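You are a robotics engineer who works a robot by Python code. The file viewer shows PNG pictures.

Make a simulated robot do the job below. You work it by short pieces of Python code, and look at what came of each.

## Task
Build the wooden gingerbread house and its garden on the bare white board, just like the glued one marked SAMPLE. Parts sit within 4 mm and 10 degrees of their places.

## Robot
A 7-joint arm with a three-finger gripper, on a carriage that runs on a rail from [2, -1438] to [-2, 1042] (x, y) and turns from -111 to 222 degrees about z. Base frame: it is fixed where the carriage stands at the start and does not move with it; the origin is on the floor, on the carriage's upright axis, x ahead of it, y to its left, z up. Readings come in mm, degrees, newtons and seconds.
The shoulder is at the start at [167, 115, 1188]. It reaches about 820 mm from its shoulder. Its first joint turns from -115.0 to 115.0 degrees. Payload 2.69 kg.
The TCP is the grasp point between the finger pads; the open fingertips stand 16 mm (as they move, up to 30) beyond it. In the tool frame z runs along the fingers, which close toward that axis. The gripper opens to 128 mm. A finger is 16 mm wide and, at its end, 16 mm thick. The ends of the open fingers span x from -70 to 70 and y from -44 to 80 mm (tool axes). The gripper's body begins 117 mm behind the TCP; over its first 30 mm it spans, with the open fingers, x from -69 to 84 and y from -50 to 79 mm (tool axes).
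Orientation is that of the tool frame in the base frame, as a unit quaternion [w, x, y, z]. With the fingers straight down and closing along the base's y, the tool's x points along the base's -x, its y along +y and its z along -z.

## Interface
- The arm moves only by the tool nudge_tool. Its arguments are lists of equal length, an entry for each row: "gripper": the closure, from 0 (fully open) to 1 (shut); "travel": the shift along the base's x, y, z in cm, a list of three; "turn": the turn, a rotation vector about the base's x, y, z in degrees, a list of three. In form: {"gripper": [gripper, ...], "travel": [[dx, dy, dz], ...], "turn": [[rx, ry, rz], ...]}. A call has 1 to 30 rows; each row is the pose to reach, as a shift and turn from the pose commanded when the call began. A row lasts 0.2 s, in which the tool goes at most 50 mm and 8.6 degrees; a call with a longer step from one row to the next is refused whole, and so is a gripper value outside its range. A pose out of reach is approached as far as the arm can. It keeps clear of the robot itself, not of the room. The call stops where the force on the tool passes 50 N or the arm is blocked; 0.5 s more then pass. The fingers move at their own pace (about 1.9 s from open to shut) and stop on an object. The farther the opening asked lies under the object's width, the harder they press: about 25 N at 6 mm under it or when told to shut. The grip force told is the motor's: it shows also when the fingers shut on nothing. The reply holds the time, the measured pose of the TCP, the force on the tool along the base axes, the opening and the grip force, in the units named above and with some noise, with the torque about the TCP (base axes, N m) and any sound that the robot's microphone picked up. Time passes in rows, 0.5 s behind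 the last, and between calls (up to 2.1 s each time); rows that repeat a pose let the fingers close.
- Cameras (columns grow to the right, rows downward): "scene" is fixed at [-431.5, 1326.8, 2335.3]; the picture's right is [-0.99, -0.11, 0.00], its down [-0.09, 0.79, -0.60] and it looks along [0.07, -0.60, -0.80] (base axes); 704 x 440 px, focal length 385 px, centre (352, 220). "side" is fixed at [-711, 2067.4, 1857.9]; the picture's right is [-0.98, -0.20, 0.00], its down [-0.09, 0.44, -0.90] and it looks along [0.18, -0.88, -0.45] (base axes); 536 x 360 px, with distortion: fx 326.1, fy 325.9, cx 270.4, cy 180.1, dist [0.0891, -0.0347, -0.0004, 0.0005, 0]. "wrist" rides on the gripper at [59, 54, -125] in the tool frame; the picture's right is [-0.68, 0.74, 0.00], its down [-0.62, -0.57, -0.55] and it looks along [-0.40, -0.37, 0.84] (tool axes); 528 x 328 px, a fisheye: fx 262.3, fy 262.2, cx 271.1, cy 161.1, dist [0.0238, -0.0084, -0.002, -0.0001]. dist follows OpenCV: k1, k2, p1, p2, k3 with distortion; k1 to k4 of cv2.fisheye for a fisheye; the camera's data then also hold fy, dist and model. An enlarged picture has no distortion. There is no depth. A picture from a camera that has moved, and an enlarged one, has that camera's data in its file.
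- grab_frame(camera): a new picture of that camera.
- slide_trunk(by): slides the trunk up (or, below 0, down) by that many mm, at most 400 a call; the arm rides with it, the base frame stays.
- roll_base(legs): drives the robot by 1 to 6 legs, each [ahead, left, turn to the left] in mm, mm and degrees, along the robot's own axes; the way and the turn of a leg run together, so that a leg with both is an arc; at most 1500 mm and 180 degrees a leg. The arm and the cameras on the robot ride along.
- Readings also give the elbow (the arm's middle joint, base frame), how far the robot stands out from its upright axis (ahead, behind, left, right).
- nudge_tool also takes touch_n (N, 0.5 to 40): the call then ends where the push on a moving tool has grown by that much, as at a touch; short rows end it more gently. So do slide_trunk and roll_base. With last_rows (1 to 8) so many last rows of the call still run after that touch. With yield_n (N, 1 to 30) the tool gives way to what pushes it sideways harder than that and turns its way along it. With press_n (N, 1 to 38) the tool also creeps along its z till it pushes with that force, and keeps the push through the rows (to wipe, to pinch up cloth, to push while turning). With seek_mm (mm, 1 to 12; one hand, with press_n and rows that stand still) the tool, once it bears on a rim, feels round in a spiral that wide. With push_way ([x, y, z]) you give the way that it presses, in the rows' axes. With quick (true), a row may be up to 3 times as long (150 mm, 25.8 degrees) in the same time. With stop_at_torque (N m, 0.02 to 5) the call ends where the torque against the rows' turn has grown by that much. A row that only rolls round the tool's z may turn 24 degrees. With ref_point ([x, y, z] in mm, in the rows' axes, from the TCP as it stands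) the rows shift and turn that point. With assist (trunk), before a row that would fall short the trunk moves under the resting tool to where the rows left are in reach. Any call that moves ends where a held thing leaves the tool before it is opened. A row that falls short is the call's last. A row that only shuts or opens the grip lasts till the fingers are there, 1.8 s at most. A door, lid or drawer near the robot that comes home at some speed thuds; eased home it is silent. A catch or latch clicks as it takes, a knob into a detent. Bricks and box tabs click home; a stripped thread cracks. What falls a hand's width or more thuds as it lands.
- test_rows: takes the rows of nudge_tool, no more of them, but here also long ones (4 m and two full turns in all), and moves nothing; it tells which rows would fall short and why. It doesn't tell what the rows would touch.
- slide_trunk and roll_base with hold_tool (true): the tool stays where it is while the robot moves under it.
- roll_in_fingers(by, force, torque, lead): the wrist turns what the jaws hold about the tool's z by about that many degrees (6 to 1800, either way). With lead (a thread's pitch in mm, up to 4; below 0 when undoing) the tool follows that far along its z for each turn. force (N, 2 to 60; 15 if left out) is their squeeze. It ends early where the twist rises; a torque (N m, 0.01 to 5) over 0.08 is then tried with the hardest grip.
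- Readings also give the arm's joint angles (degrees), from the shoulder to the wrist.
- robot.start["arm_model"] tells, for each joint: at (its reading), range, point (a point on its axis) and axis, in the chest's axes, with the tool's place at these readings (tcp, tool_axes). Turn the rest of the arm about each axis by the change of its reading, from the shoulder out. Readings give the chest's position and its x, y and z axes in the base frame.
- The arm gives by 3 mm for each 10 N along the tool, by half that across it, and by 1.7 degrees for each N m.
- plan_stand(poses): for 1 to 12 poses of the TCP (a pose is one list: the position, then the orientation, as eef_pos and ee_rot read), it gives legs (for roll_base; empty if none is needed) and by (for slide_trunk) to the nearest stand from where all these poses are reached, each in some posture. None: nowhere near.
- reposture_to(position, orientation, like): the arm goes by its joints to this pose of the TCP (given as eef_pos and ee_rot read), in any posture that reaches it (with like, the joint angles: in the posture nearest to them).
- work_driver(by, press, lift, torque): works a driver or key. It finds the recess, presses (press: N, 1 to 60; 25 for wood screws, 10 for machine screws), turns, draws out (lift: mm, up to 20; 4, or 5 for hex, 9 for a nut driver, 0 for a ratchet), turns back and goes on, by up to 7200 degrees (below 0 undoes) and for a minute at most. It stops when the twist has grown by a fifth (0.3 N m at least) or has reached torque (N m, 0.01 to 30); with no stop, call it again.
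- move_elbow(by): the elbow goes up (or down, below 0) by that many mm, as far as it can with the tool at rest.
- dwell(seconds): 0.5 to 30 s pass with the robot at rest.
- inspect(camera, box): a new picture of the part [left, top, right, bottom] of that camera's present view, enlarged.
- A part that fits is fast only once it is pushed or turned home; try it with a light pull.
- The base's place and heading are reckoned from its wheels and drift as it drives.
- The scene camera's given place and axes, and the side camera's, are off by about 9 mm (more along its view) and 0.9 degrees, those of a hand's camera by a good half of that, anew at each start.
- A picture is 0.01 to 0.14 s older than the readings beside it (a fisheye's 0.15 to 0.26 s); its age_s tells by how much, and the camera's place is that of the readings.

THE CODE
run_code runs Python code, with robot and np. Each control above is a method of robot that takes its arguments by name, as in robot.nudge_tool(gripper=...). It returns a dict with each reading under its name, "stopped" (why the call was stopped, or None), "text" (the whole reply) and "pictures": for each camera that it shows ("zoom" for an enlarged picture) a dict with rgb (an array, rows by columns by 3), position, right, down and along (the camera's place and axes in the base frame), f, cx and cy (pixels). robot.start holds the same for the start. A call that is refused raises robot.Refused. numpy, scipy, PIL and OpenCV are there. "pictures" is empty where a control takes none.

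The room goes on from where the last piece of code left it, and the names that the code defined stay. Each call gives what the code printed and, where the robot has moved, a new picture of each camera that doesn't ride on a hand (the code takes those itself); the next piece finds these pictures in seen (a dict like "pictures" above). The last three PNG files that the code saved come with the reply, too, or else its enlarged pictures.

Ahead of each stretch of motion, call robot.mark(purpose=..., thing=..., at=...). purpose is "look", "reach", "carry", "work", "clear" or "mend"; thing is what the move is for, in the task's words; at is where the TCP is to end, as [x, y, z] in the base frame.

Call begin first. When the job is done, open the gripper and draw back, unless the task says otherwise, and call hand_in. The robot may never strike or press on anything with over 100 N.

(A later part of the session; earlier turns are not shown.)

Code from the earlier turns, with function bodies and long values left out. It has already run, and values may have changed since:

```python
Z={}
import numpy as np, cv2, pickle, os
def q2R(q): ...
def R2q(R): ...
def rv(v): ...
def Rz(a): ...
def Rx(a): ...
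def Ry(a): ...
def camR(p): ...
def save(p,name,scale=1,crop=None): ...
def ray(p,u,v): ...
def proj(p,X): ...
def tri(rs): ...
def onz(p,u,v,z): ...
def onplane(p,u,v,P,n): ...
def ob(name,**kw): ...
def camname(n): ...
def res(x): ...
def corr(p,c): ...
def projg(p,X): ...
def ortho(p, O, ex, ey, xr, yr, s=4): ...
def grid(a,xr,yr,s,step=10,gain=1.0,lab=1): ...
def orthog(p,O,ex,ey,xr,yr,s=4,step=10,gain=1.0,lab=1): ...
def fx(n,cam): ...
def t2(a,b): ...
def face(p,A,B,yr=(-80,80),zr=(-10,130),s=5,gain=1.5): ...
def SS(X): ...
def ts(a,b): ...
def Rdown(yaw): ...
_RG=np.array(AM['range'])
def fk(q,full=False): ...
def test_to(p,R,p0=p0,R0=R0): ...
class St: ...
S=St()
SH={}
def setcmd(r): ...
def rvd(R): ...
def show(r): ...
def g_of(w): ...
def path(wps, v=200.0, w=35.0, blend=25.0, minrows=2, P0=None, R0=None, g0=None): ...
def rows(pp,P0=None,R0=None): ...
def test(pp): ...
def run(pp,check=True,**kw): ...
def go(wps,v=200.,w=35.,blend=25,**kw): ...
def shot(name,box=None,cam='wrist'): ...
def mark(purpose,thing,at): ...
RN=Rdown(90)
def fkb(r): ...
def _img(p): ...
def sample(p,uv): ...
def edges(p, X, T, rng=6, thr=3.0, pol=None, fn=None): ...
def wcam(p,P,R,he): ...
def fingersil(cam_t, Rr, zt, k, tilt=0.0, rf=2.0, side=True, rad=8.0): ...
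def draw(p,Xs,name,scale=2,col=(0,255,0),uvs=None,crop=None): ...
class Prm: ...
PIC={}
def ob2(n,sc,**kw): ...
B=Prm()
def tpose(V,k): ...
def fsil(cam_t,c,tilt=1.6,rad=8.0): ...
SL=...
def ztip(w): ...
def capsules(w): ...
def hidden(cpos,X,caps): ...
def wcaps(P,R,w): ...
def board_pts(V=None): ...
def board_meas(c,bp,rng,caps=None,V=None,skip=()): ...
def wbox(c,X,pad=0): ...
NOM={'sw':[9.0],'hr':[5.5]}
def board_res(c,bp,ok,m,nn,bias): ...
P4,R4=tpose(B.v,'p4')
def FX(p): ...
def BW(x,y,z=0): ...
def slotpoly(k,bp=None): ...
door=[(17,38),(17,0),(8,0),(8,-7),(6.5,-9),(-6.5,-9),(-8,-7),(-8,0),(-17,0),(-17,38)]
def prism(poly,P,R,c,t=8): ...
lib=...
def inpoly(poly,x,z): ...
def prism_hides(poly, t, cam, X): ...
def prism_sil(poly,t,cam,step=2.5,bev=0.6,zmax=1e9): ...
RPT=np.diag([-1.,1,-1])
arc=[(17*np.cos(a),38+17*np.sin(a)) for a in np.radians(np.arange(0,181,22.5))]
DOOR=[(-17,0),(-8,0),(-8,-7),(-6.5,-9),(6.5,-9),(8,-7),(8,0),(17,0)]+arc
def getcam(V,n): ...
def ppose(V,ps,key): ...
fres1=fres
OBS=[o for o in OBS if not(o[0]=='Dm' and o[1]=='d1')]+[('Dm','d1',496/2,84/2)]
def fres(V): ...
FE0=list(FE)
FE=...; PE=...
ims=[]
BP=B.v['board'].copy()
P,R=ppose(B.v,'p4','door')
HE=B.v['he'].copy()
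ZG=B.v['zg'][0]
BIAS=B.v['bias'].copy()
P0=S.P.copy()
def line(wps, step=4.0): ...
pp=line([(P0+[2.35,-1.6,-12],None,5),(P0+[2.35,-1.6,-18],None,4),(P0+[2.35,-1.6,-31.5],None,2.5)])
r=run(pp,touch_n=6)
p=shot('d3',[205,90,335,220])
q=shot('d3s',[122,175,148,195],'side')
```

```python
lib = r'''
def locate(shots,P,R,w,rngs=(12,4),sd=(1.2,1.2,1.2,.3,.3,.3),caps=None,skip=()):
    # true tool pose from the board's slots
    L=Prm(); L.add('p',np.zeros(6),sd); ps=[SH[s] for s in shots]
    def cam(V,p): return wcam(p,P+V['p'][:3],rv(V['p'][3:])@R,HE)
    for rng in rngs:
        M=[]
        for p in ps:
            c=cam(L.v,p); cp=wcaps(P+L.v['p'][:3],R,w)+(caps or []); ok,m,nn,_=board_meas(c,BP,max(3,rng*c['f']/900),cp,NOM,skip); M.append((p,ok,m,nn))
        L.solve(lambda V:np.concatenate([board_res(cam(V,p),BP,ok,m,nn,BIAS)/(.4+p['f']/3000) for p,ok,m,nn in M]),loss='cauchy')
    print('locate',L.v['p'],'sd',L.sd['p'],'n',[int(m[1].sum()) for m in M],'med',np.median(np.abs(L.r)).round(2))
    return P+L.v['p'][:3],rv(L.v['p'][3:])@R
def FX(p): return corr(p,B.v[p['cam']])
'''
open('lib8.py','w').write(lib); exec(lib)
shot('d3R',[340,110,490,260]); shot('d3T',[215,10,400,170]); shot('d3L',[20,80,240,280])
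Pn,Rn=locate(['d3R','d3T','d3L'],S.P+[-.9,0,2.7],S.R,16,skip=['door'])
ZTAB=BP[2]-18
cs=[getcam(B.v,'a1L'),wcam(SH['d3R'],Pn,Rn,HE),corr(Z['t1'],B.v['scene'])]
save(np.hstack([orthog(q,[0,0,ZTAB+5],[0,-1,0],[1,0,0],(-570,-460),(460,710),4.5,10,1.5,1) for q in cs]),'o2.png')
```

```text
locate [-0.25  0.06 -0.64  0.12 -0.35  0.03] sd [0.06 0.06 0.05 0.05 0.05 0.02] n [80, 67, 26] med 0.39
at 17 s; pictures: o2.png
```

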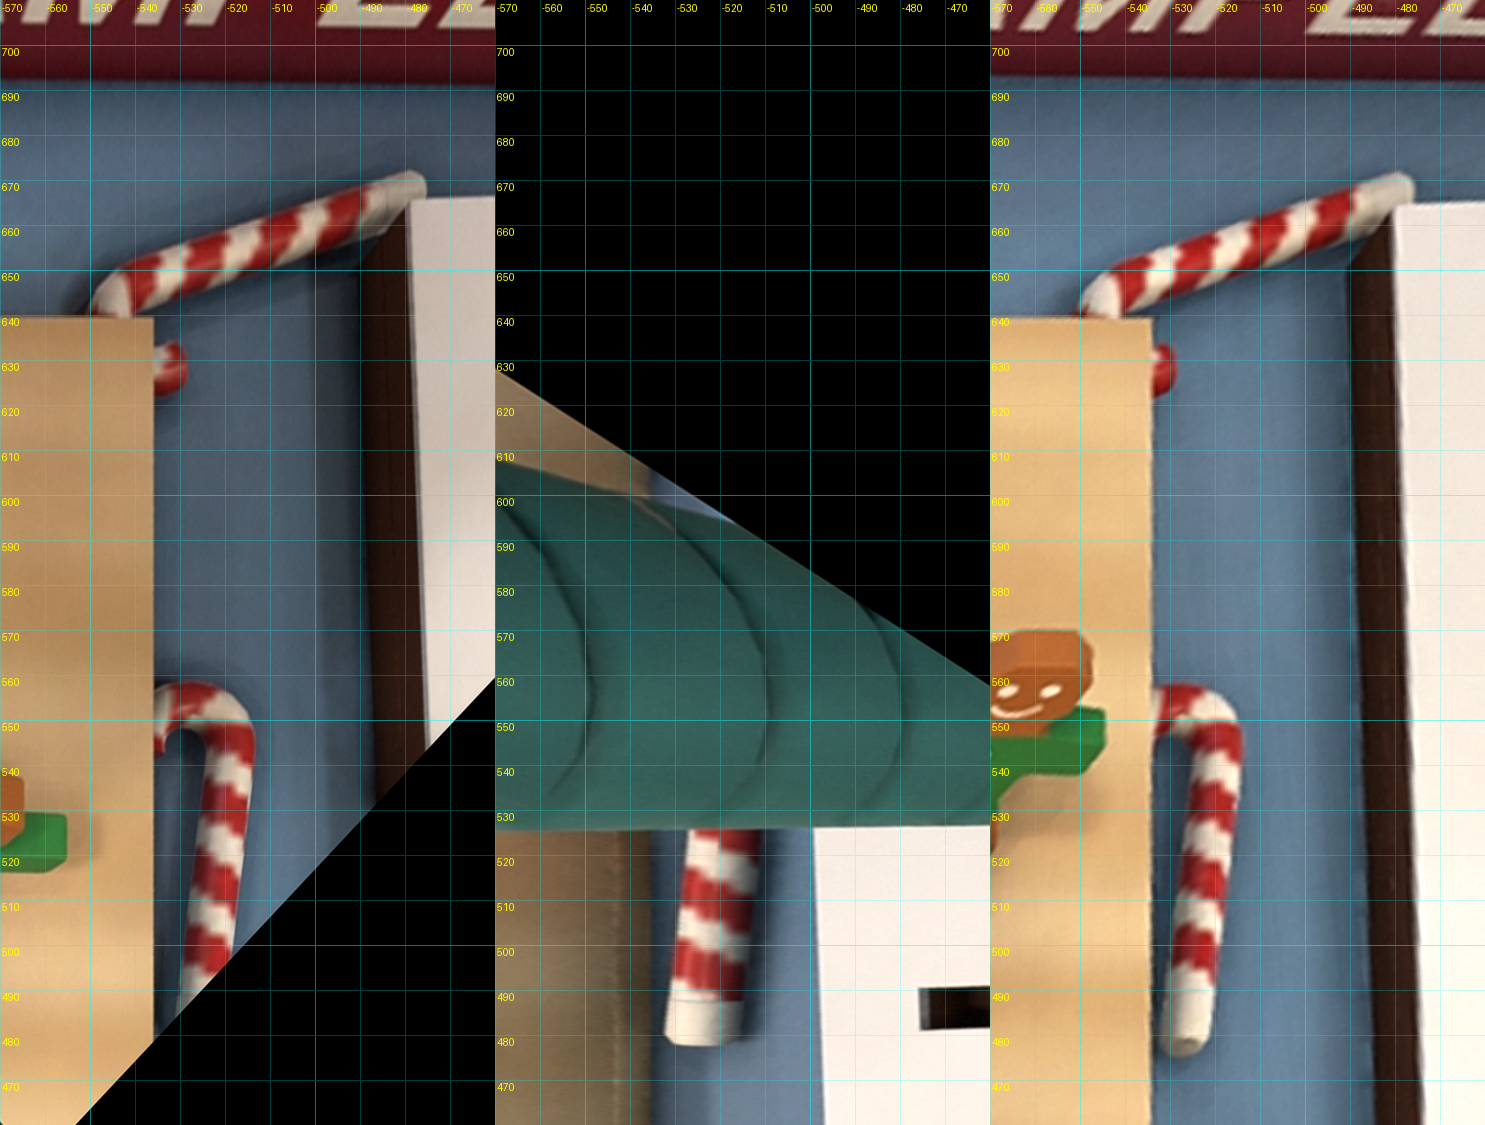

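```python
AL=32.
def at(R,tp,X): return np.array(X,float)-R@np.array(tp,float)
TP=np.array([0,-7.5,27.0])     # pinch point between the paired fingers
Rp1=Rz(-6.3)@Ry(AL)@RN; X1=np.array([521,521.0,ZTAB+5])
Rp2=Rz(108.4)@Ry(AL)@RN; X2=np.array([653.2,519.5,ZTAB+5])
Rpl=Rz(BP[3])@Ry(AL-90)@RN
def tl(wps): 
    return robot.test_rows(**rows([(a[0],a[1],0.8) for a in wps]))['text']
up=np.array([0,0,1.])
print(tl([(S.P+50*up,S.R),(at(Rp1,TP,X1+35*up),Rp1),(at(Rp1,TP,X1),Rp1),(at(Rp1,TP,X1+70*up),Rp1),(at(RN,TP,[490,410,920]),RN),(at(Rpl,TP,BW(-30,-34,55)),Rpl),(at(Rpl,TP,BW(-30,-34,30)),Rpl)]))
print(tl([(S.P+50*up,S.R),(at(Rp2,TP,X2+60*up),Rp2),(at(Rp2,TP,X2),Rp2),(at(Rp2,TP,X2+100*up),Rp2),(at(RN,TP,[500,430,940]),RN),(at(Rpl,TP,BW(-30,34,55)),Rpl),(at(Rpl,TP,BW(-30,34,30)),Rpl)]))
```

```text
would fall short: row 6, 7 (row 6: joint 1 at its end (1 is at the shoulder); short by 73.0 mm and 35.0 degrees; another posture of the arm reaches the last pose; with assist the robot looks for a place from which the rows are in reach)
would fall short: row 6, 7 (row 6: the arm can't take that pose from this posture; short by 55.0 mm and 34.0 degrees; another posture of the arm reaches the last pose; with assist the robot looks for a place from which the rows are in reach)
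at 17 s; pictures: scene, side
```

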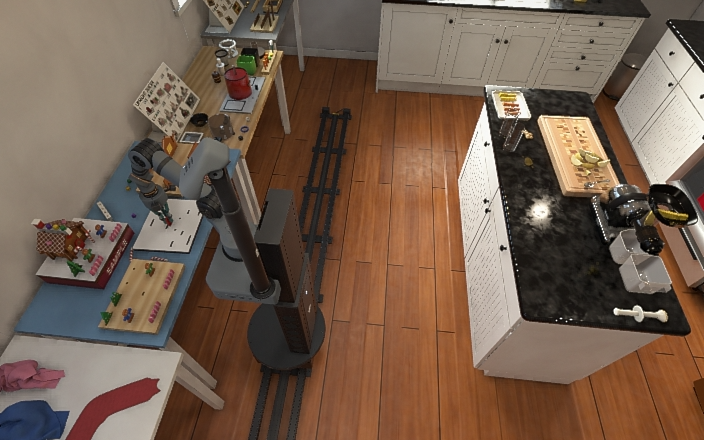

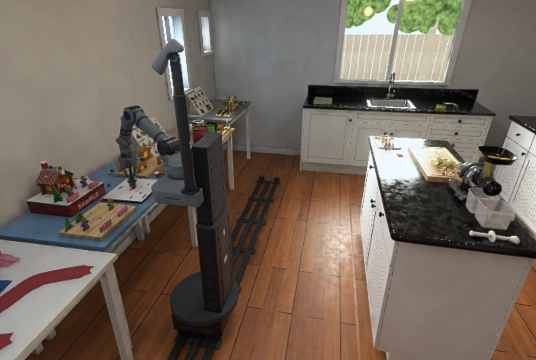

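```python
lib = r'''
CH=np.array([-0.5,570.5,1207.5]); CHY=-0.2
def ik(P,R,q0,fix1=None,it=60,W=None):
    Q=Rz(CHY); P=Q.T@(np.array(P)-CH); R=Q.T@R; q=np.array(q0,float)
    if fix1 is not None: q[0]=fix1
    for i in range(it):
        p,Rt,pts,axs=fk(q,True); e=np.r_[(P-p)/200,np.radians(rvd(R@Rt.T))]
        if np.linalg.norm(e)<2e-4: break
        J=np.vstack([np.cross(axs,p-pts).T/200,axs.T])
        if fix1 is not None: J[:,0]=0
        dq=np.degrees(J.T@np.linalg.solve(J@J.T+1e-3*np.eye(6),e)); q+=dq*min(1,20/np.abs(dq).max())
    return q,np.linalg.norm(e)
def wrap(q): return (q+180)%360-180
def sols(P,R,j1s):
    out=[]
    for j1 in j1s:
        for q5,q6 in [(0,60),(0,-60),(120,60),(-120,60),(120,-60),(-120,-60)]:
            q,e=ik(P,R,[j1,0,45,100,q5,q6,0],j1); q=wrap(q)
            if e<2e-3 and q[3]>15 and not any(np.abs(q-o).max()<2 for o in out): out.append(q)
    return out
'''
open('lib9.py','w').write(lib); exec(lib)
def pr(P,R,j1s):
    for q in sols(P,R,j1s): print('  ',q.round(0),'OK' if ((q>=_RG[:,0])&(q<=_RG[:,1])).all() else '')
print('pick1'); pr(at(Rp1,TP,X1),Rp1,[0,30])
print('pick2'); pr(at(Rp2,TP,X2),Rp2,[0,-30])
print('place-'); pr(at(Rpl,TP,BW(-30,-34,30)),Rpl,[-40,0,40,100])
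print('place+'); pr(at(Rpl,TP,BW(-30,34,30)),Rpl,[-40,0,40,100])
```

```text
pick1
   [   0.    8.   76.   64.  -26.   86. -116.] OK
   [   0.    8.   76.   64. -156.  -86.  114.] OK
   [  30.  -32.   79.   54.  -24.   93. -112.] OK
   [  30.  -32.   79.   54. -148.  -93.  124.] OK
pick2
   [  0. -14.  66.  91. 130. -43.  61.] OK
   [   0.  -14.   66.   91.  -72.   43. -141.] OK
   [-30.  27.  67.  88. 124. -39.  53.] OK
   [ -30.   27.   67.   88.  -76.   39. -147.] OK
place-
   [-40. 121.  77.  87.  68.  68.  91.] OK
   [-40. 121.  77.  87. -75. -68. -52.] OK
   [  0.  86.  72. 117.  79.  69.  60.] OK
   [  0.  86.  72. 117. -63. -69. -82.] OK
   [ 40.  32.  77. 137. -35. -85. -99.] OK
   [ 40.  32.  77. 137.  96.  85.  32.] OK
   [100. -69.  73. 126. 125.  89.  53.] OK
   [100. -69.  73. 126.  -3. -89. -75.] OK
place+
   [-40. 120.  73. 107.  79.  68.  71.] OK
   [-40. 120.  73. 107. -63. -68. -72.] OK
   [  0.  85.  75. 132.  87.  74.  39.] OK
   [  0.  85.  75. 132. -51. -74. -99.] OK
   [  40.   23.   86.  147.  -17. -106. -103.] 
   [ 40.  23.  86. 147.  96. 106.  10.] 
   [100. -84.  75. 132. 133. 101.  50.] OK
   [ 100.  -84.   75.  132.   16. -101.  -67.] OK
at 17 s; pictures: none, as the robot has not moved
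```

```python
def sim(pp,q):
    qs=[]
    for p in pp:
        q,e=ik(p[0],p[1],q); qs.append(np.r_[q,e])
    return np.array(qs)
def sub(pp,n): return [pp[i] for i in np.round(np.linspace(0,len(pp)-1,n)).astype(int)]
q0=np.array(S.last['joint angles'])
Pa=at(Rp1,TP,X1+70*up)
pre=[(S.P+50*up,S.R,.8),(at(Rp1,TP,X1+35*up),Rp1,.8),(Pa,Rp1,.8)]
for hy in (-34,34):
  for nm,mid in [('straight',None),('rx+20',Rx(20)@Ry(-15)@RN),('rx-20',Rx(-20)@Ry(-15)@RN),('rx+35',Rx(35)@Ry(-25)@RN),('rx-35',Rx(-35)@Ry(-25)@RN)]:
    Pe=at(Rpl,TP,BW(-30,hy,50))
    w=([] if mid is None else [(at(mid,TP,[500,410,930]),mid,.8)])+[(Pe,Rpl,.8)]
    pp=sub(path(w,P0=Pa,R0=Rp1,g0=.8,w=15),26)
    t=robot.test_rows(**rows(pre+pp))['text']
    qs=sim(pre+pp,q0)
    print(hy,nm,t[:170],qs[-1].round(0))
```

```text
-34 straight would fall short: row 19, 20, 21, 22, 23, 24, 25, 26, 27, 28, 29 (row 19: the arm would meet the robot's body; short by 5.0 mm and 2.0 degrees; another posture of the arm [ 204. -157.   86.   52.   83.   46. -230.    0.]
-34 rx+20 would fall short: row 20, 21, 22, 23, 24, 25, 26, 27, 28, 29 (row 20: joint 1, 7 at its end (1 is at the shoulder); short by 8.0 mm and 3.0 degrees; another posture of th [ 132. -102.   69.  108.  129.   65. -286.    0.]
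-34 rx-20 every row is in reach [ 145. -113.   71.   98. -234.   58.   83.    0.]
-34 rx+35 would fall short: row 19, 20, 21, 22, 23, 24, 25, 26, 27, 28, 29 (row 19: joint 1, 7 at its end (1 is at the shoulder); short by 14.0 mm and 6.0 degrees; another posture  [ 100.  -68.   69.  129.  125.   88. -306.    0.]
-34 rx-35 would fall short: row 24, 25, 26, 27, 28, 29 (row 24: joint 5 at its end (1 is at the shoulder); short by 16.0 mm and 6.0 degrees; another posture of the arm reaches the  [ 124.  -95.   69.  113. -230.   70.   69.    0.]
34 straight would fall short: row 20, 21, 22, 23, 24, 25, 26, 27, 28, 29 (row 20: the arm can't take that pose from this posture; short by 8.0 mm and 4.0 degrees; another posture of  [ 217. -171.   78.   74.   99.   49. -251.    0.]
34 rx+20 would fall short: row 20, 21, 22, 23, 24, 25, 26, 27, 28, 29 (row 20: joint 1, 7 at its end (1 is at the shoulder); short by 4.0 mm and 3.0 degrees; another posture of th [ 138. -118.   69.  112.  139.   69. -290.    0.]
34 rx-20 every row is in reach [ 148. -125.   70.  106. -223.   63.   75.    0.]
34 rx+35 would fall short: row 19, 20, 21, 22, 23, 24, 25, 26, 27, 28, 29 (row 19: joint 1, 7 at its end (1 is at the shoulder); short by 9.0 mm and 6.0 degrees; another posture o [ 100.  -84.   71.  136.  134.  100. -309.    0.]
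34 rx-35 would fall short: row 24, 25, 26, 27, 28, 29 (row 24: the arm would meet the robot's body; short by 7.0 mm and 4.0 degrees; another posture of the arm reaches the last po [ 125. -108.   68.  120. -220.   78.   65.    0.]
at 17 s; pictures: scene, side
```

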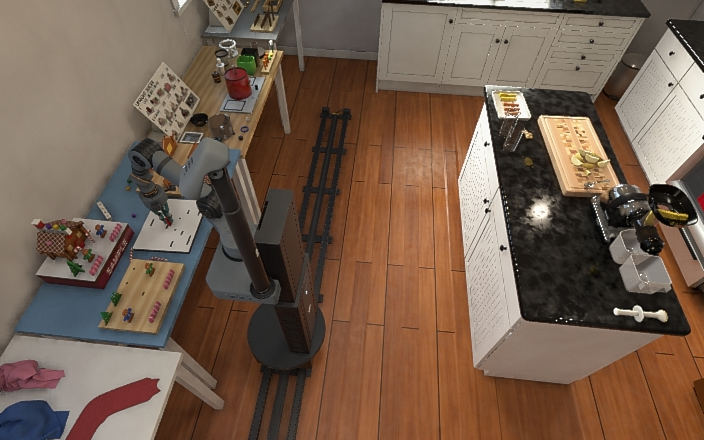

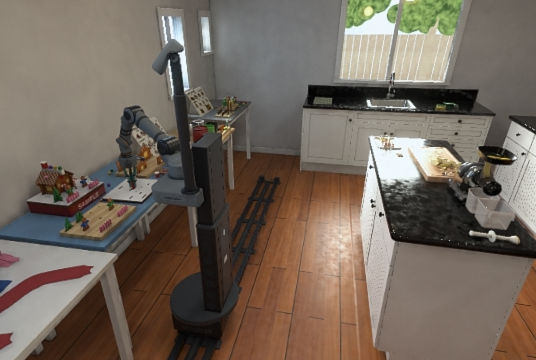

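```python
mark('clear','door',S.P+[0,0,50])
P0=S.P.copy()
pp=[(P0+[0,0,1.5],S.R,g_of(27))]
pp+=path([(P0+[0,0,52],None,None,120),(P0+[0,50,62],None,None)],P0=P0+[0,0,1.5],g0=g_of(27),blend=15)
Ph=at(Rp1,TP,X1+32*up)
pp=[(P0,S.R,g_of(27))]+path([(P0+[0,0,55],None,None,120),(Ph+[0,-25,22],Rp1,g_of(17)),(Ph,None,None,80)],g0=g_of(27),blend=22)
print(len(pp))
k=5
run(pp[:k]) if False else None
mark('reach','candy cane',at(Rp1,TP,X1))
r=run(pp)
p=shot('c1'); save(p,'w1.png',2)
p=shot('c1z',[200,70,350,220]); save(p,'w2.png',2)
```

```text
12
t 20.2 P [529.7 520.3 885.4] dP [0.8  0.17 0.7 ] dR [-0.12  0.15 -0.32] F [0.0, -0.5, -0.5] T [-0.04, 0.0, 0.03] w 17.3 gf 0.1 q [18.0, -16.0, 71.5, 64.6, -24.8, 90.7, -113.7] stop None
   >> joints allow a turn about the tool's z of: [290.0, -50.0]
at 20 s; pictures: scene, side, w1.png, w2.png
```

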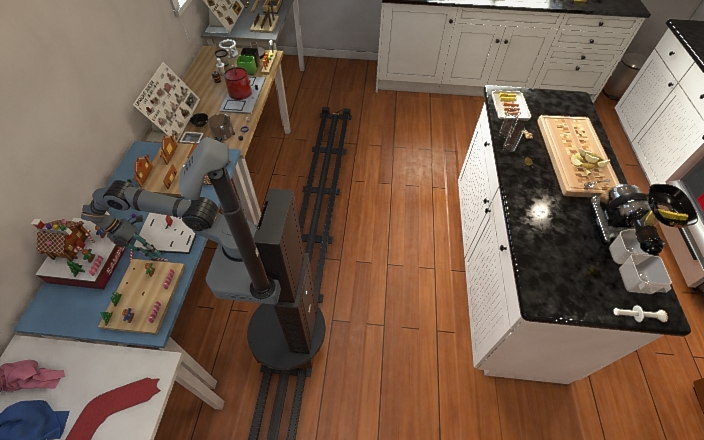

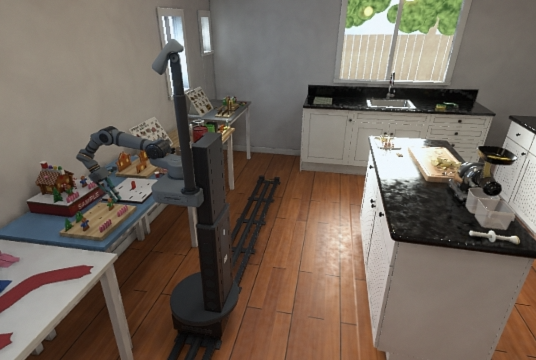

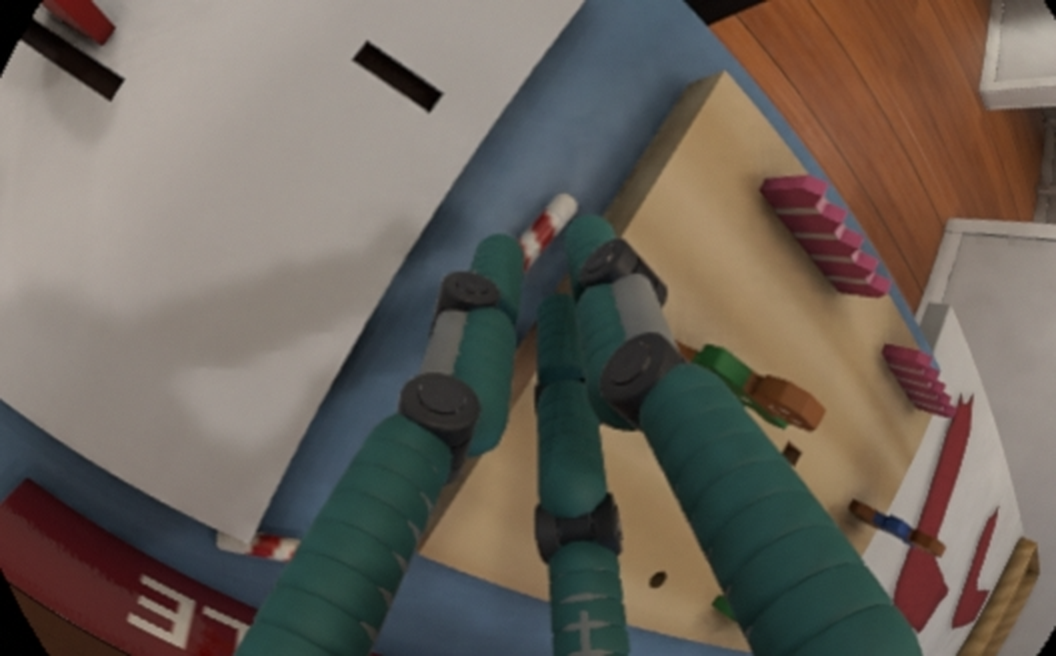

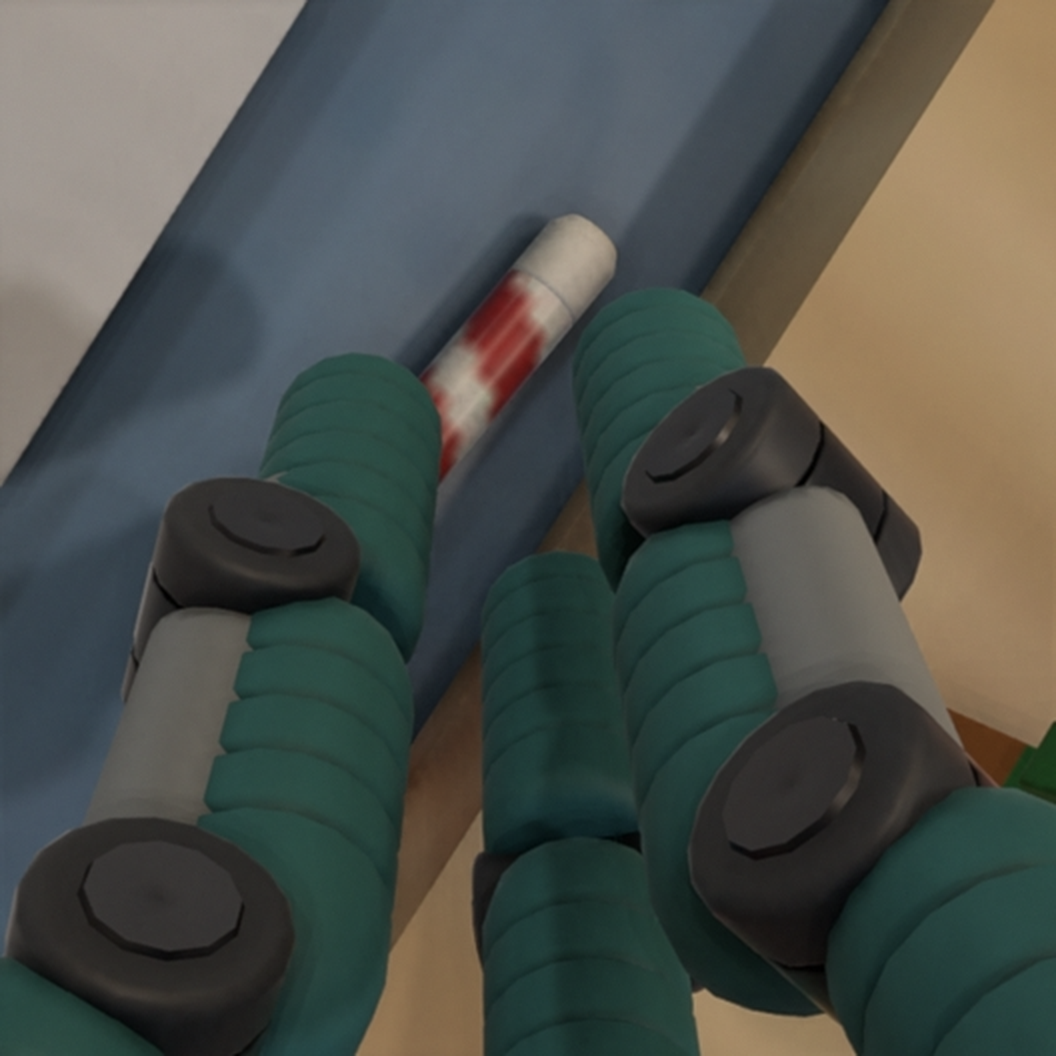

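```python
lib = r'''
def cane_line(L=64.0,rc=10.5,ext=4.0,step=2.0):
    # frame: origin at the foot's end, x toward the crook, y toward the hook
    X=[[u,0,0] for u in np.arange(2.5,L,step)]; T=[[1,0,0]]*len(X)
    for a in np.radians(np.arange(0,181,12)): X.append([L+rc*np.sin(a),rc-rc*np.cos(a),0]); T.append([np.cos(a),np.sin(a),0])
    for u in np.arange(step,ext+.1,step): X.append([L-u,2*rc,0]); T.append([-1,0,0])
    return np.array(X,float),np.array(T,float)
def tube_sil(C,T,cam,r):
    n=np.cross(T,C-cam); n/=np.linalg.norm(n,axis=1)[:,None]
    return np.vstack([C+r*n,C-r*n]),np.vstack([T,T])
def foot_sil(P,R,cam,r=4.0):
    # rim of the foot's end face on the far side, as seen from cam
    a=R[:,0]; v=cam-P; h=v-(v@a)*a; h/=np.linalg.norm(h); e=np.cross(a,h); s=-1 if v@a<0 else 1
    ph=np.radians([-40,-20,0,20,40]); return np.array([P+r*(s*h*np.cos(t)+e*np.sin(t)) for t in ph]),np.array([-s*h*np.sin(t)+e*np.cos(t) for t in ph])
def fit_fingers(p,w,ks=(0,1,2)):
    c=wcam(p,np.zeros(3),np.eye(3),HE); out={}
    for k in ks:
        a=np.radians([90,210,330][k]); L=Prm(); L.add('c',[(w/2+8)*np.cos(a),(w/2+8)*np.sin(a),ztip(w)+.3],[3,3,.15])
        for rng in (14,4):
            X,T=fsil(c['position'],L.v['c'],rad=7.9); ok,m,nn=edges(c,X,T,rng=rng*c['f']/1000,pol=[-.7,.5,.2],thr=2)
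            L.solve(lambda V:((proj(c,fsil(c['position'],V['c'],rad=7.9)[0])-m)*nn).sum(1)[ok],loss='cauchy')
        out[k]=L.v['c']
    return out
def boxhide(cpos,X,lo,hi):
    d=cpos-X; t0=(np.array(lo)-X)/d; t1=(np.array(hi)-X)/d; a=np.minimum(t0,t1).max(1); b=np.maximum(t0,t1).min(1); return (a<b)&(b>0)&(a<1)
'''
open('lib10.py','w').write(lib); exec(lib)
shot('c1A',[20,0,240,140]); shot('c1B',[0,150,190,328]); shot('c1C',[170,0,400,130])
Pn,Rn=locate(['c1A','c1B','c1C'],S.P,S.R,17)
print(fit_fingers(SH['c1z'],17.3))
cz=wcam(SH['c1z'],Pn,Rn,HE); cC=wcam(SH['c1C'],Pn,Rn,HE); cB=wcam(SH['c1B'],Pn,Rn,HE)
print('tray corner',onz(cz,992/2,0,ZG),onz(cz,765/2,365/2,ZG),'low',onz(cz,888/2,0,ZTAB),onz(cz,706/2,288/2,ZTAB),onz(cz,415/2,733/2,ZTAB))
views=[(cz,wcaps(Pn,Rn,17)),(cB,wcaps(Pn,Rn,17)),(getcam(B.v,'a1L'),[]),(corr(Z['t1'],B.v['scene']),[]),(getcam(B.v,'b_w'),wcaps(*tpose(B.v,'p0'),128))]
for c,_ in views: _img(c)
K=Prm(); K.add('c1',[478.5,526.3,ZTAB+5,-6.3],[2,2,.5,2]); K.add('c2',[666.5,479.5,ZTAB+5,108.4],[2,2,.5,2]); K.add('sh',[64,10.5,5.0],[2,1,.3])
def cpts(V,key,c):
    C,T=cane_line(64,V['sh'][1]); n=int((C[:,1]==0).sum())-1; C[n:,0]+=V['sh'][0]-64; R=Rz(V[key][3]); P=V[key][:3]
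    X,T=tube_sil(P+C@R.T,T@R.T,c['position'],V['sh'][2]); X2,T2=foot_sil(P,R,c['position']); return np.vstack([X,X2]),np.vstack([T,T2])
for rng in (2.0,1.0,.7):
    M=[]
    for c,caps in views:
        for key in ('c1','c2'):
            X,T=cpts(K.v,key,c); sc=c['f']/np.linalg.norm(X[0]-c['position']); ok,m,nn=edges(c,X,T,rng=max(2,rng*sc),pol=[1,0,-.6],thr=3)
            ok&=~hidden(c['position'],X,caps)&~boxhide(c['position'],X,[390,544.5,800],[626,860,ZG+.5])&~boxhide(c['position'],X,[400,190,800],[656,488.5,839.5])
            M.append((c,key,ok,m,nn,max(.5,.15*sc)))
    K.solve(lambda V:np.concatenate([((proj(c,cpts(V,key,c)[0])-m)*nn).sum(1)[ok]/sg for c,key,ok,m,nn,sg in M]),loss='cauchy')
print(K.v,K.sd,[int(m[2].sum()) for m in M])
ims=[]
for i in (0,2,4):
    c=views[i][0]; ims.append(draw(c,[[x] for key in('c1','c2') for x in cpts(K.v,key,c)[0]],None,1 if i<4 else 2.5,crop=None if i<4 else (792,200,1320,728)))
save(np.hstack(ims),'o1.png')
```

```text
locate [-0.55 -0.85 -0.71  0.04  0.06  0.04] sd [0.09 0.05 0.11 0.03 0.03 0.02] n [159, 14, 46] med 0.32
{0: array([-0.14, 16.96, 28.63]), 1: array([-14.27,  -8.07,  28.63]), 2: array([14.37, -7.81, 28.63])}
tray corner [432.8  543.9  845.31] [483.63 544.42 845.31] low [427.3  543.57 820.83] [472.24 543.91 820.83] [539.17 543.32 820.83]
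{'c1': array([478.32, 526.05, 824.66,  -6.95]), 'c2': array([667.13, 477.52, 825.08, 107.94]), 'sh': array([64.6 ,  9.97,  4.91])} {'c1': array([0.06, 0.04, 0.06, 0.07]), 'c2': array([0.18, 0.13, 0.23, 0.08]), 'sh': array([0.1 , 0.04, 0.01])} [29, 0, 0, 28, 78, 78, 96, 76, 0, 0]
at 20 s; pictures: o1.png
```

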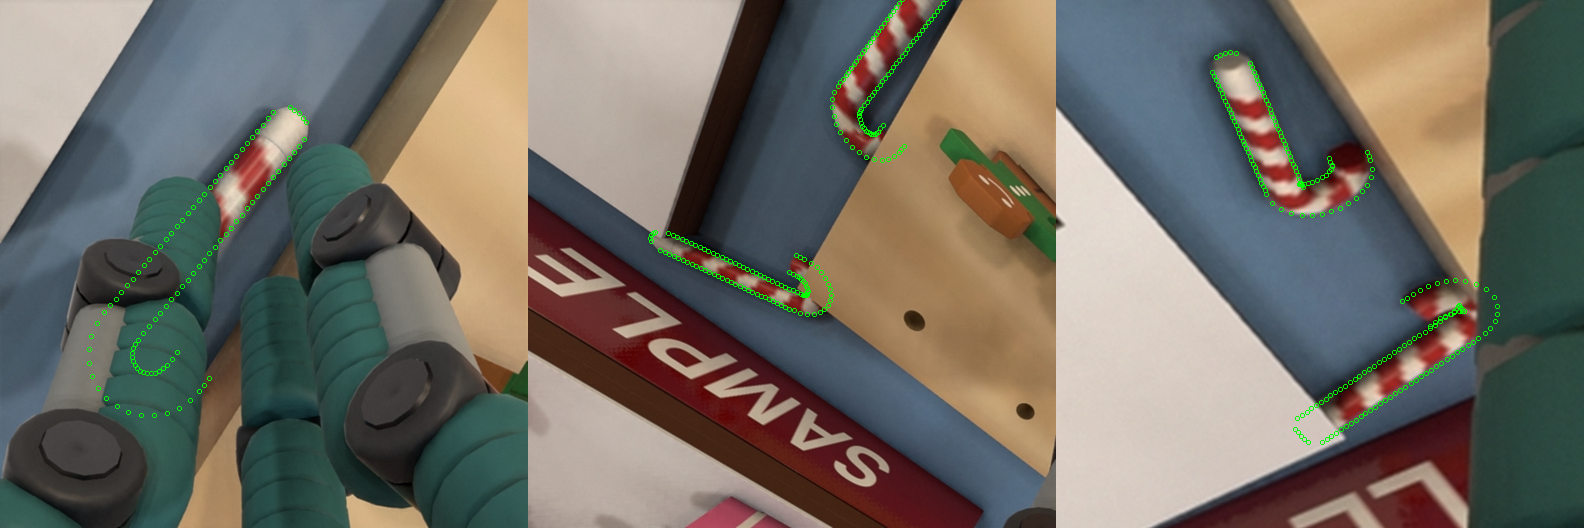

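```python
ZTAB=819.9
off=Pn-S.P
c1=K.v['c1']; Rp1=Rz(c1[3])@Ry(AL)@RN; X1=c1[:3]+Rz(c1[3])@[45,-0.3,0]; X1[2]=ZTAB+5.2
Pt=at(Rp1,TP,X1)-off
print(Pt-S.P)
pp=line([(np.r_[Pt[:2],S.P[2]-5],Rp1,3),(Pt+[0,0,6],None,5),(Pt,None,2.5)])
r=run(pp,touch_n=4)
if not r['stopped'] and abs(r['ft_force'][2])<4:
    r=run([(S.P,S.R,g_of(8))])
p=shot('c2z',[200,70,350,220]); save(p,'w2.png',1.6)
```

```text
[  2.49   0.07 -32.02]
t 22.7 P [530.7 522.  853.4] dP [-0.69  1.8   0.72] dR [-0.12  0.18 -0.27] F [0.4, -1.5, -0.4] T [-0.02, -0.01, -0.04] w 17.3 gf 0.0 q [17.2, -14.7, 77.0, 60.4, -23.8, 88.9, -112.8] stop None
   >> joints allow a turn about the tool's z of: [290.0, -60.0]
t 23.4 P [531.5 519.2 854.5] dP [ 0.11 -1.    1.82] dR [-0.12  0.18 -0.27] F [0.9, -0.9, 2.1] T [0.01, 0.0, -0.03] w 11.6 gf 7.4 q [17.2, -14.7, 76.9, 60.4, -23.9, 89.0, -112.8] stop None
   >> mean force: [-0.03, -0.27, 1.35]
   >> joints allow a turn about the tool's z of: [290.0, -60.0]
at 23 s; pictures: scene, side, w2.png
```

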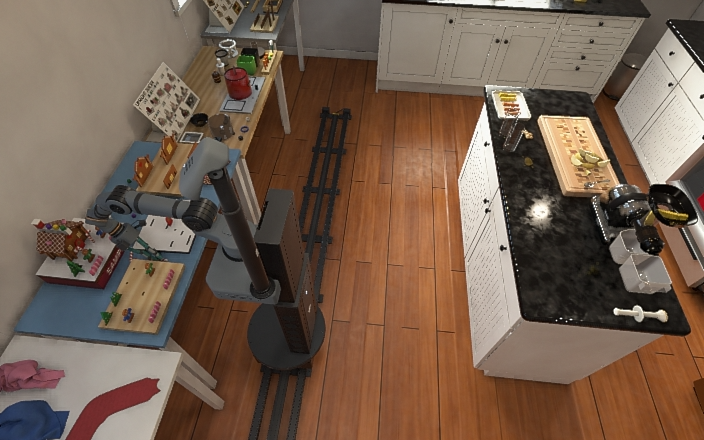

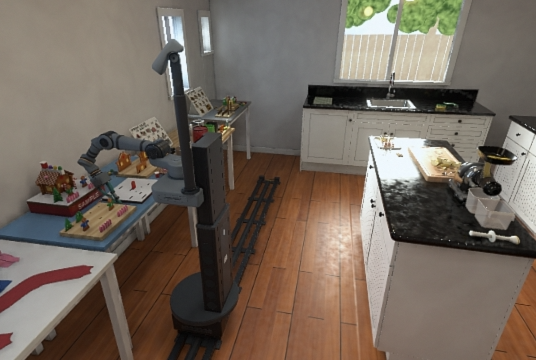

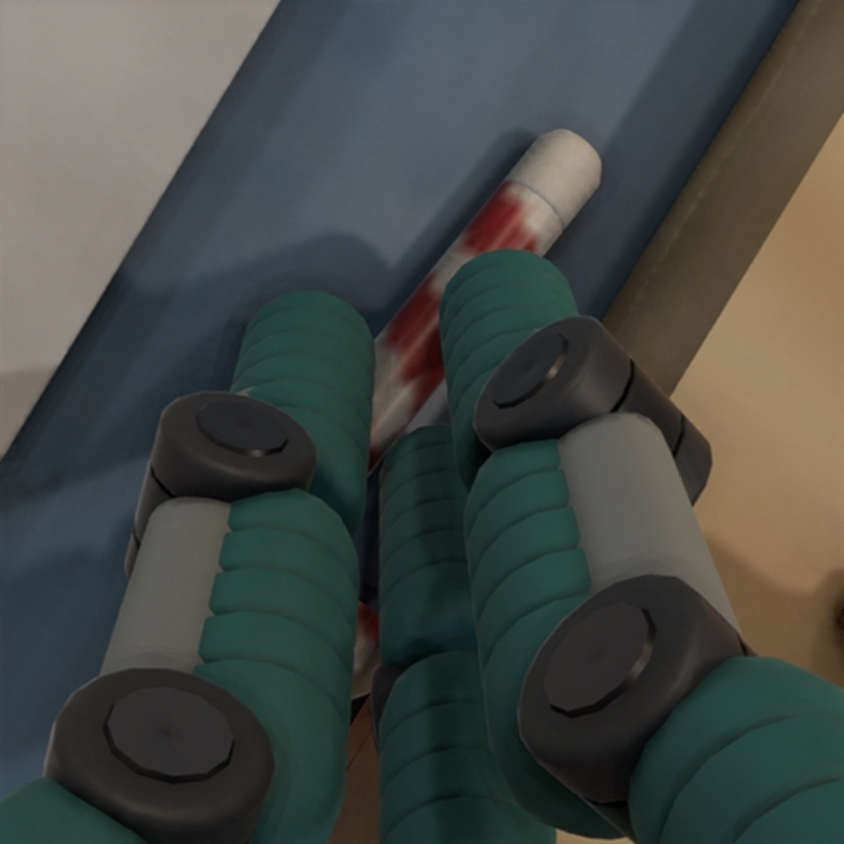

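```python
mark('carry','candy cane',at(Rpl,TP,BW(-30,-34,34)))
r=go([(S.P+[0,-1,12],None,None,40),(S.P+[0,-8,55],None,None,90)],blend=15)
p=shot('c3z',[200,70,350,220]); q=shot('c3s',[92,172,132,202],'side')
save(np.hstack([p['rgb'],cv2.resize(q['rgb'],(792,528))]),'w1.png',1.2)
```

```text
t 24.8 P [532.5 512.6 908.3] dP [1.11 0.4  0.62] dR [-0.26 -0.05 -0.41] F [-0.7, 0.2, -0.1] T [-0.01, -0.01, 0.04] w 8.6 gf 0.1 q [18.3, -15.2, 68.3, 65.5, -26.0, 93.5, -115.0] stop None
   >> joints allow a turn about the tool's z of: [290.0, -50.0]
at 25 s; pictures: scene, side, w1.png
```

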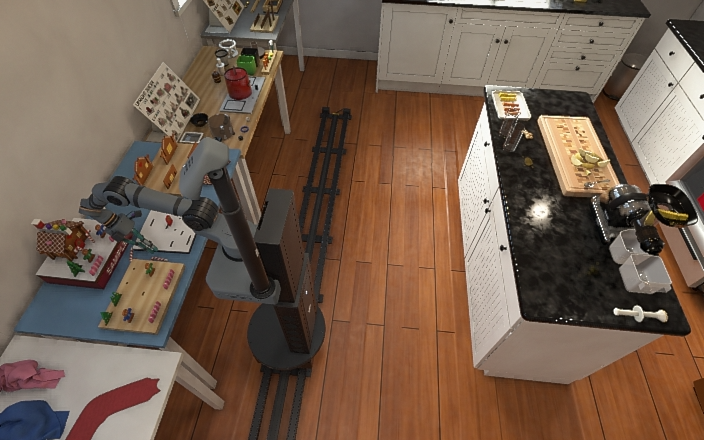

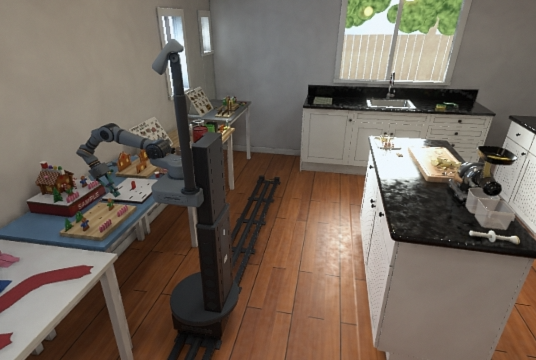

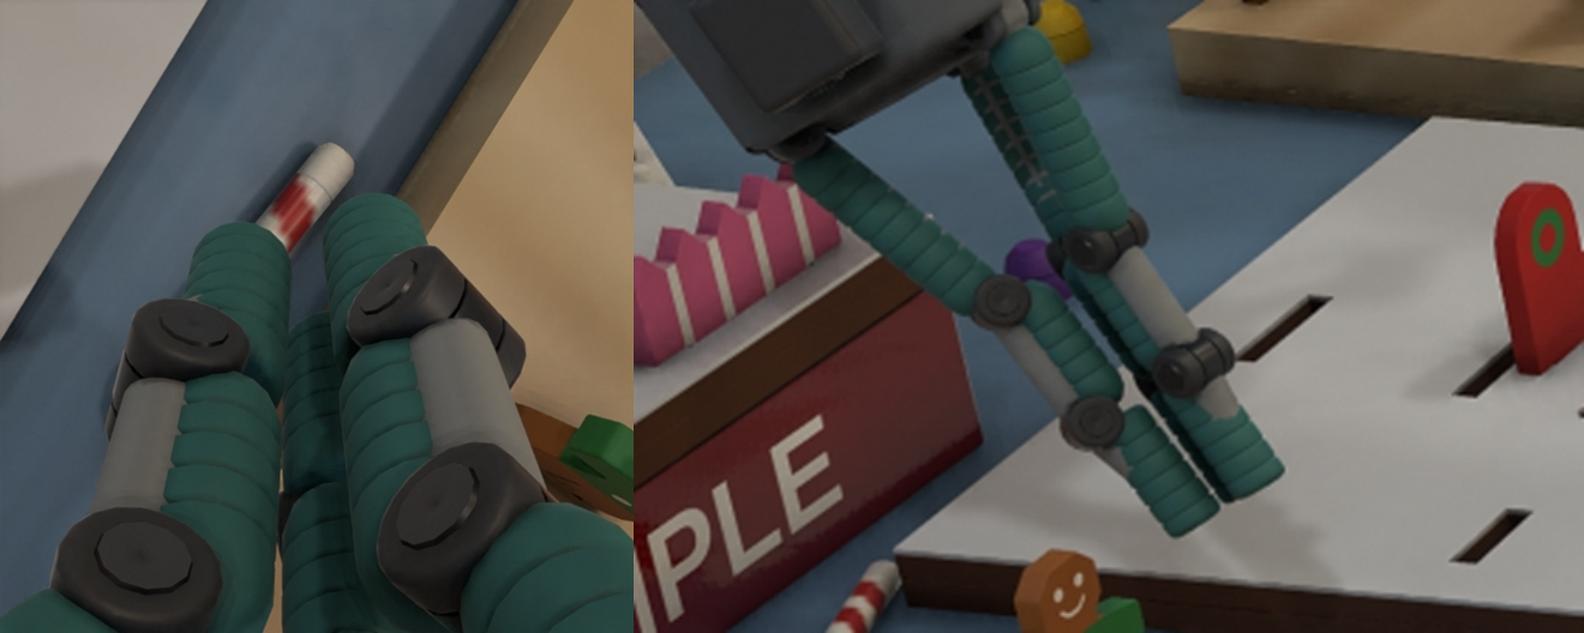

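```python
print('closed on cane',fit_fingers(SH['c2z'],12.5)); print('empty',fit_fingers(SH['c3z'],8.6))
shot('c3A',[20,0,240,140]); shot('c3B',[0,150,190,328]); shot('c3C',[170,0,400,130])
Pn3,Rn3=locate(['c3A','c3B','c3C'],S.P,S.R,9)
def fitcane(p,P,R,c0,w,zsd=.2,rngs=(3,1,.6),sh=(64.6,10,4.91)):
    c=wcam(p,P,R,HE); L=Prm(); L.add('c',c0,[3,3,zsd,3]); L.v['sh']=np.array(sh)
    for rng in rngs:
        X,T=cpts(L.v,'c',c); sc=c['f']/np.linalg.norm(X[0]-c['position']); ok,m,nn=edges(c,X,T,rng=max(2,rng*sc),pol=[1,0,-.6],thr=3); ok&=~hidden(c['position'],X,wcaps(P,R,w))
        L.solve(lambda V:((proj(c,cpts(V,'c',c)[0])-m)*nn).sum(1)[ok]/.7,loss='cauchy',keys=['c'])
    return L.v['c'],L.sd['c'],ok.sum()
print('now',fitcane(SH['c3z'],Pn3,Rn3,c1,9))
p=SH['c2z']; P2=p['Pc']+off; print('in grip',fitcane(p,P2,p['Rc'],c1,12,zsd=2))
for r in S.log[-4:]: print(fkb(r)[0]+CH)
q=shot('c3s2',[108,183,126,197],'side'); save(q,'w1.png',1.5)
```

```text
closed on cane {0: array([-0.13, 14.01, 28.14]), 1: array([-11.88,  -6.83,  28.16]), 2: array([11.96, -6.45, 28.16])}
empty {0: array([-0.14, 12.66, 27.71]), 1: array([-10.54,  -6.64,  27.71]), 2: array([10.59, -5.74, 27.71])}
locate [-0.8  -0.51 -1.91  0.21 -0.27 -0.14] sd [0.1  0.06 0.11 0.03 0.04 0.02] n [190, 16, 60] med 0.29
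now (array([478.01, 525.95, 824.67,  -7.13]), array([0.11, 0.12, 0.2 , 0.39]), np.int64(25))
in grip (array([479.57, 524.04, 825.53,  -6.71]), array([0.46, 0.44, 1.05, 0.19]), np.int64(29))
[530.48 520.44 884.75]
[532.53 520.93 852.89]
[532.81 520.63 853.65]
[532.67 513.17 907.72]
at 25 s; pictures: w1.png
```

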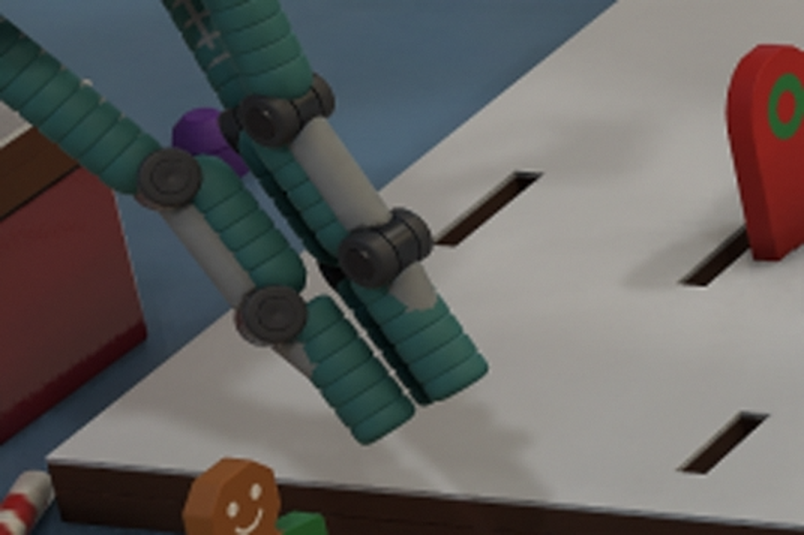

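```python
def lines_fit(p,P,R,segs,sd,w,pol=None):
    L=Prm(); L.add('p',np.zeros(3),sd)
    X=np.vstack([np.linspace(a,b,25) for a,b in segs]); T=np.vstack([np.tile((np.array(b)-a)/np.linalg.norm(np.array(b)-a),(25,1)) for a,b in segs])
    for rng in (10,4):
        c=wcam(p,P+L.v['p'],R,HE); ok,m,nn=edges(c,X,T,rng=rng,pol=pol,thr=2); ok&=~hidden(c['position'],X,wcaps(P,R,w))
        L.solve(lambda V:((proj(wcam(p,P+V['p'],R,HE),X)-m)*nn).sum(1)[ok]/.7,loss='cauchy')
    return L.v['p'],L.sd['p'],ok.sum()
segs=[(BW(-110,150),BW(20,150)),(np.array([420,544.0,ZG]),np.array([490,544.4,ZG]))]
for n,P,R in [('c1z',Pn,Rn),('c2z',P2,rv([.04,.06,.04])@SH['c2z']['Rc']),('c3z',Pn3,Rn3)]:
    d=lines_fit(SH[n],P,R,segs,[.5,3,3],12); print(n,d,fitcane(SH[n],P+d[0],R,c1,12,zsd=.2)[0])
P=P2+lines_fit(SH['c2z'],P2,SH['c2z']['Rc'],segs,[.5,3,3],12)[0]; print('tip centre',P+SH['c2z']['Rc']@[11.9,-6.6,28.15])
# fingertip shape from the side picture
c=FX(SH['c3s2']); O=Pn3+Rn3@[-10.5,-6.3,27.7]; v=O-c['position']; v/=np.linalg.norm(v); ez=-Rn3[:,2]; ex=np.cross(v,ez); ex/=np.linalg.norm(ex); print(np.degrees(np.arcsin(v@ez)))
save(orthog(c,O,ex,ez,(-15,35),(-10,25),20,2,2.0,lab=2),'o1.png')
```

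```text
c1z (array([ 0.  , -0.03, -0.07]), array([0.5 , 0.06, 0.17]), np.int64(29)) [478.37 526.01 824.68  -6.99]
c2z (array([0.  , 0.8 , 1.44]), array([0.5 , 0.06, 0.15]), np.int64(20)) [478.53 525.79 824.71  -6.87]
c3z (array([-0.  ,  0.04, -0.52]), array([0.5 , 0.07, 0.21]), np.int64(31)) [478.18 525.82 824.67  -7.14]
tip centre [520.15 509.45 826.07]
-2.2339068375771705
at 25 s; pictures: o1.png
```

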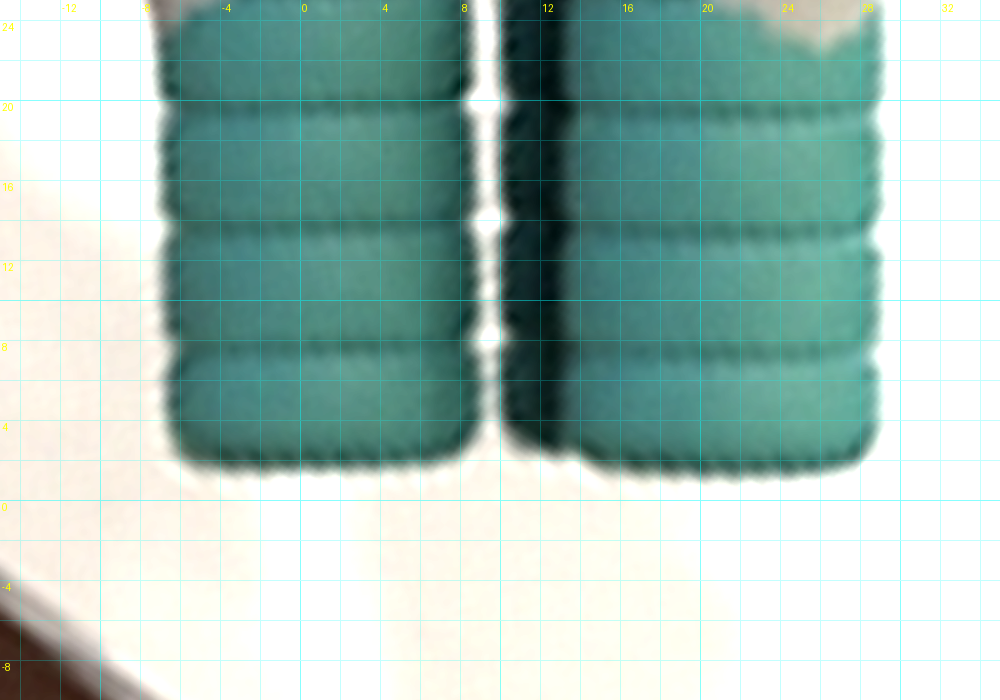

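```python
AL=29.
Rp1=Rz(-7.0)@Ry(AL)@RN; X1=c1[:3]+Rz(-7.0)@[45,-0.3,0]; X1[2]=ZTAB+5.0
Pt=at(Rp1,TP,X1)-off+[0,-0.4,0]
mark('mend','candy cane',Pt)
pp=path([(Pt+[0,0,32],Rp1,g_of(17)),(Pt+[0,0,5],None,None)],v=60,blend=12)
Ps,Rs,gs=S.P,S.R,S.g; S.P,S.R,S.g=pp[-1]; pp+=line([(Pt+[0,0,-6],None,1.5)]); S.P,S.R,S.g=Ps,Rs,gs
r=run(pp,touch_n=2.5)
print('FK',fkb(r)[0]+CH,'target',Pt)
p=shot('c4z',[200,70,350,220]); save(p,'w2.png',1.2)
d=lines_fit(p,S.P+off,Rp1,segs,[.5,3,3],17); print(d); P=S.P+off+d[0]; print('true',P,'tip centre',P+Rp1@[14.3,-8,28.6],fitcane(p,P,Rp1,c1,17)[0])
```

```text
t 28.6 P [530.4 520.6 852.9] dP [0.42 0.68 6.04] dR [-0.26 -0.01 -0.14] F [-0.3, 0.7, 0.9] T [0.0, 0.0, -0.01] w 16.5 gf 0.0 q [18.6, -16.8, 73.1, 68.3, -20.2, 79.8, -109.1] stop stopped in row 12: the force on the tool changed by as much as was asked; the commanded pose now lies on the row's line, as far along as the tool got
   >> joints allow a turn about the tool's z of: [320.0, -60.0]
   >> stopped in row 12: the force on the tool changed by as much as was asked; the commanded pose now lies on the row's line, as far along as the tool got
FK [531.29 521.49 852.07] target [529.98 519.92 852.86]
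(array([-0.  ,  0.19, -0.86]), array([0.5 , 0.06, 0.15]), np.int64(18))
true [529.85 519.94 851.33] tip centre [521.29 506.58 822.44] [478.41 525.79 824.72  -7.03]
at 29 s; pictures: scene, side, w2.png
```

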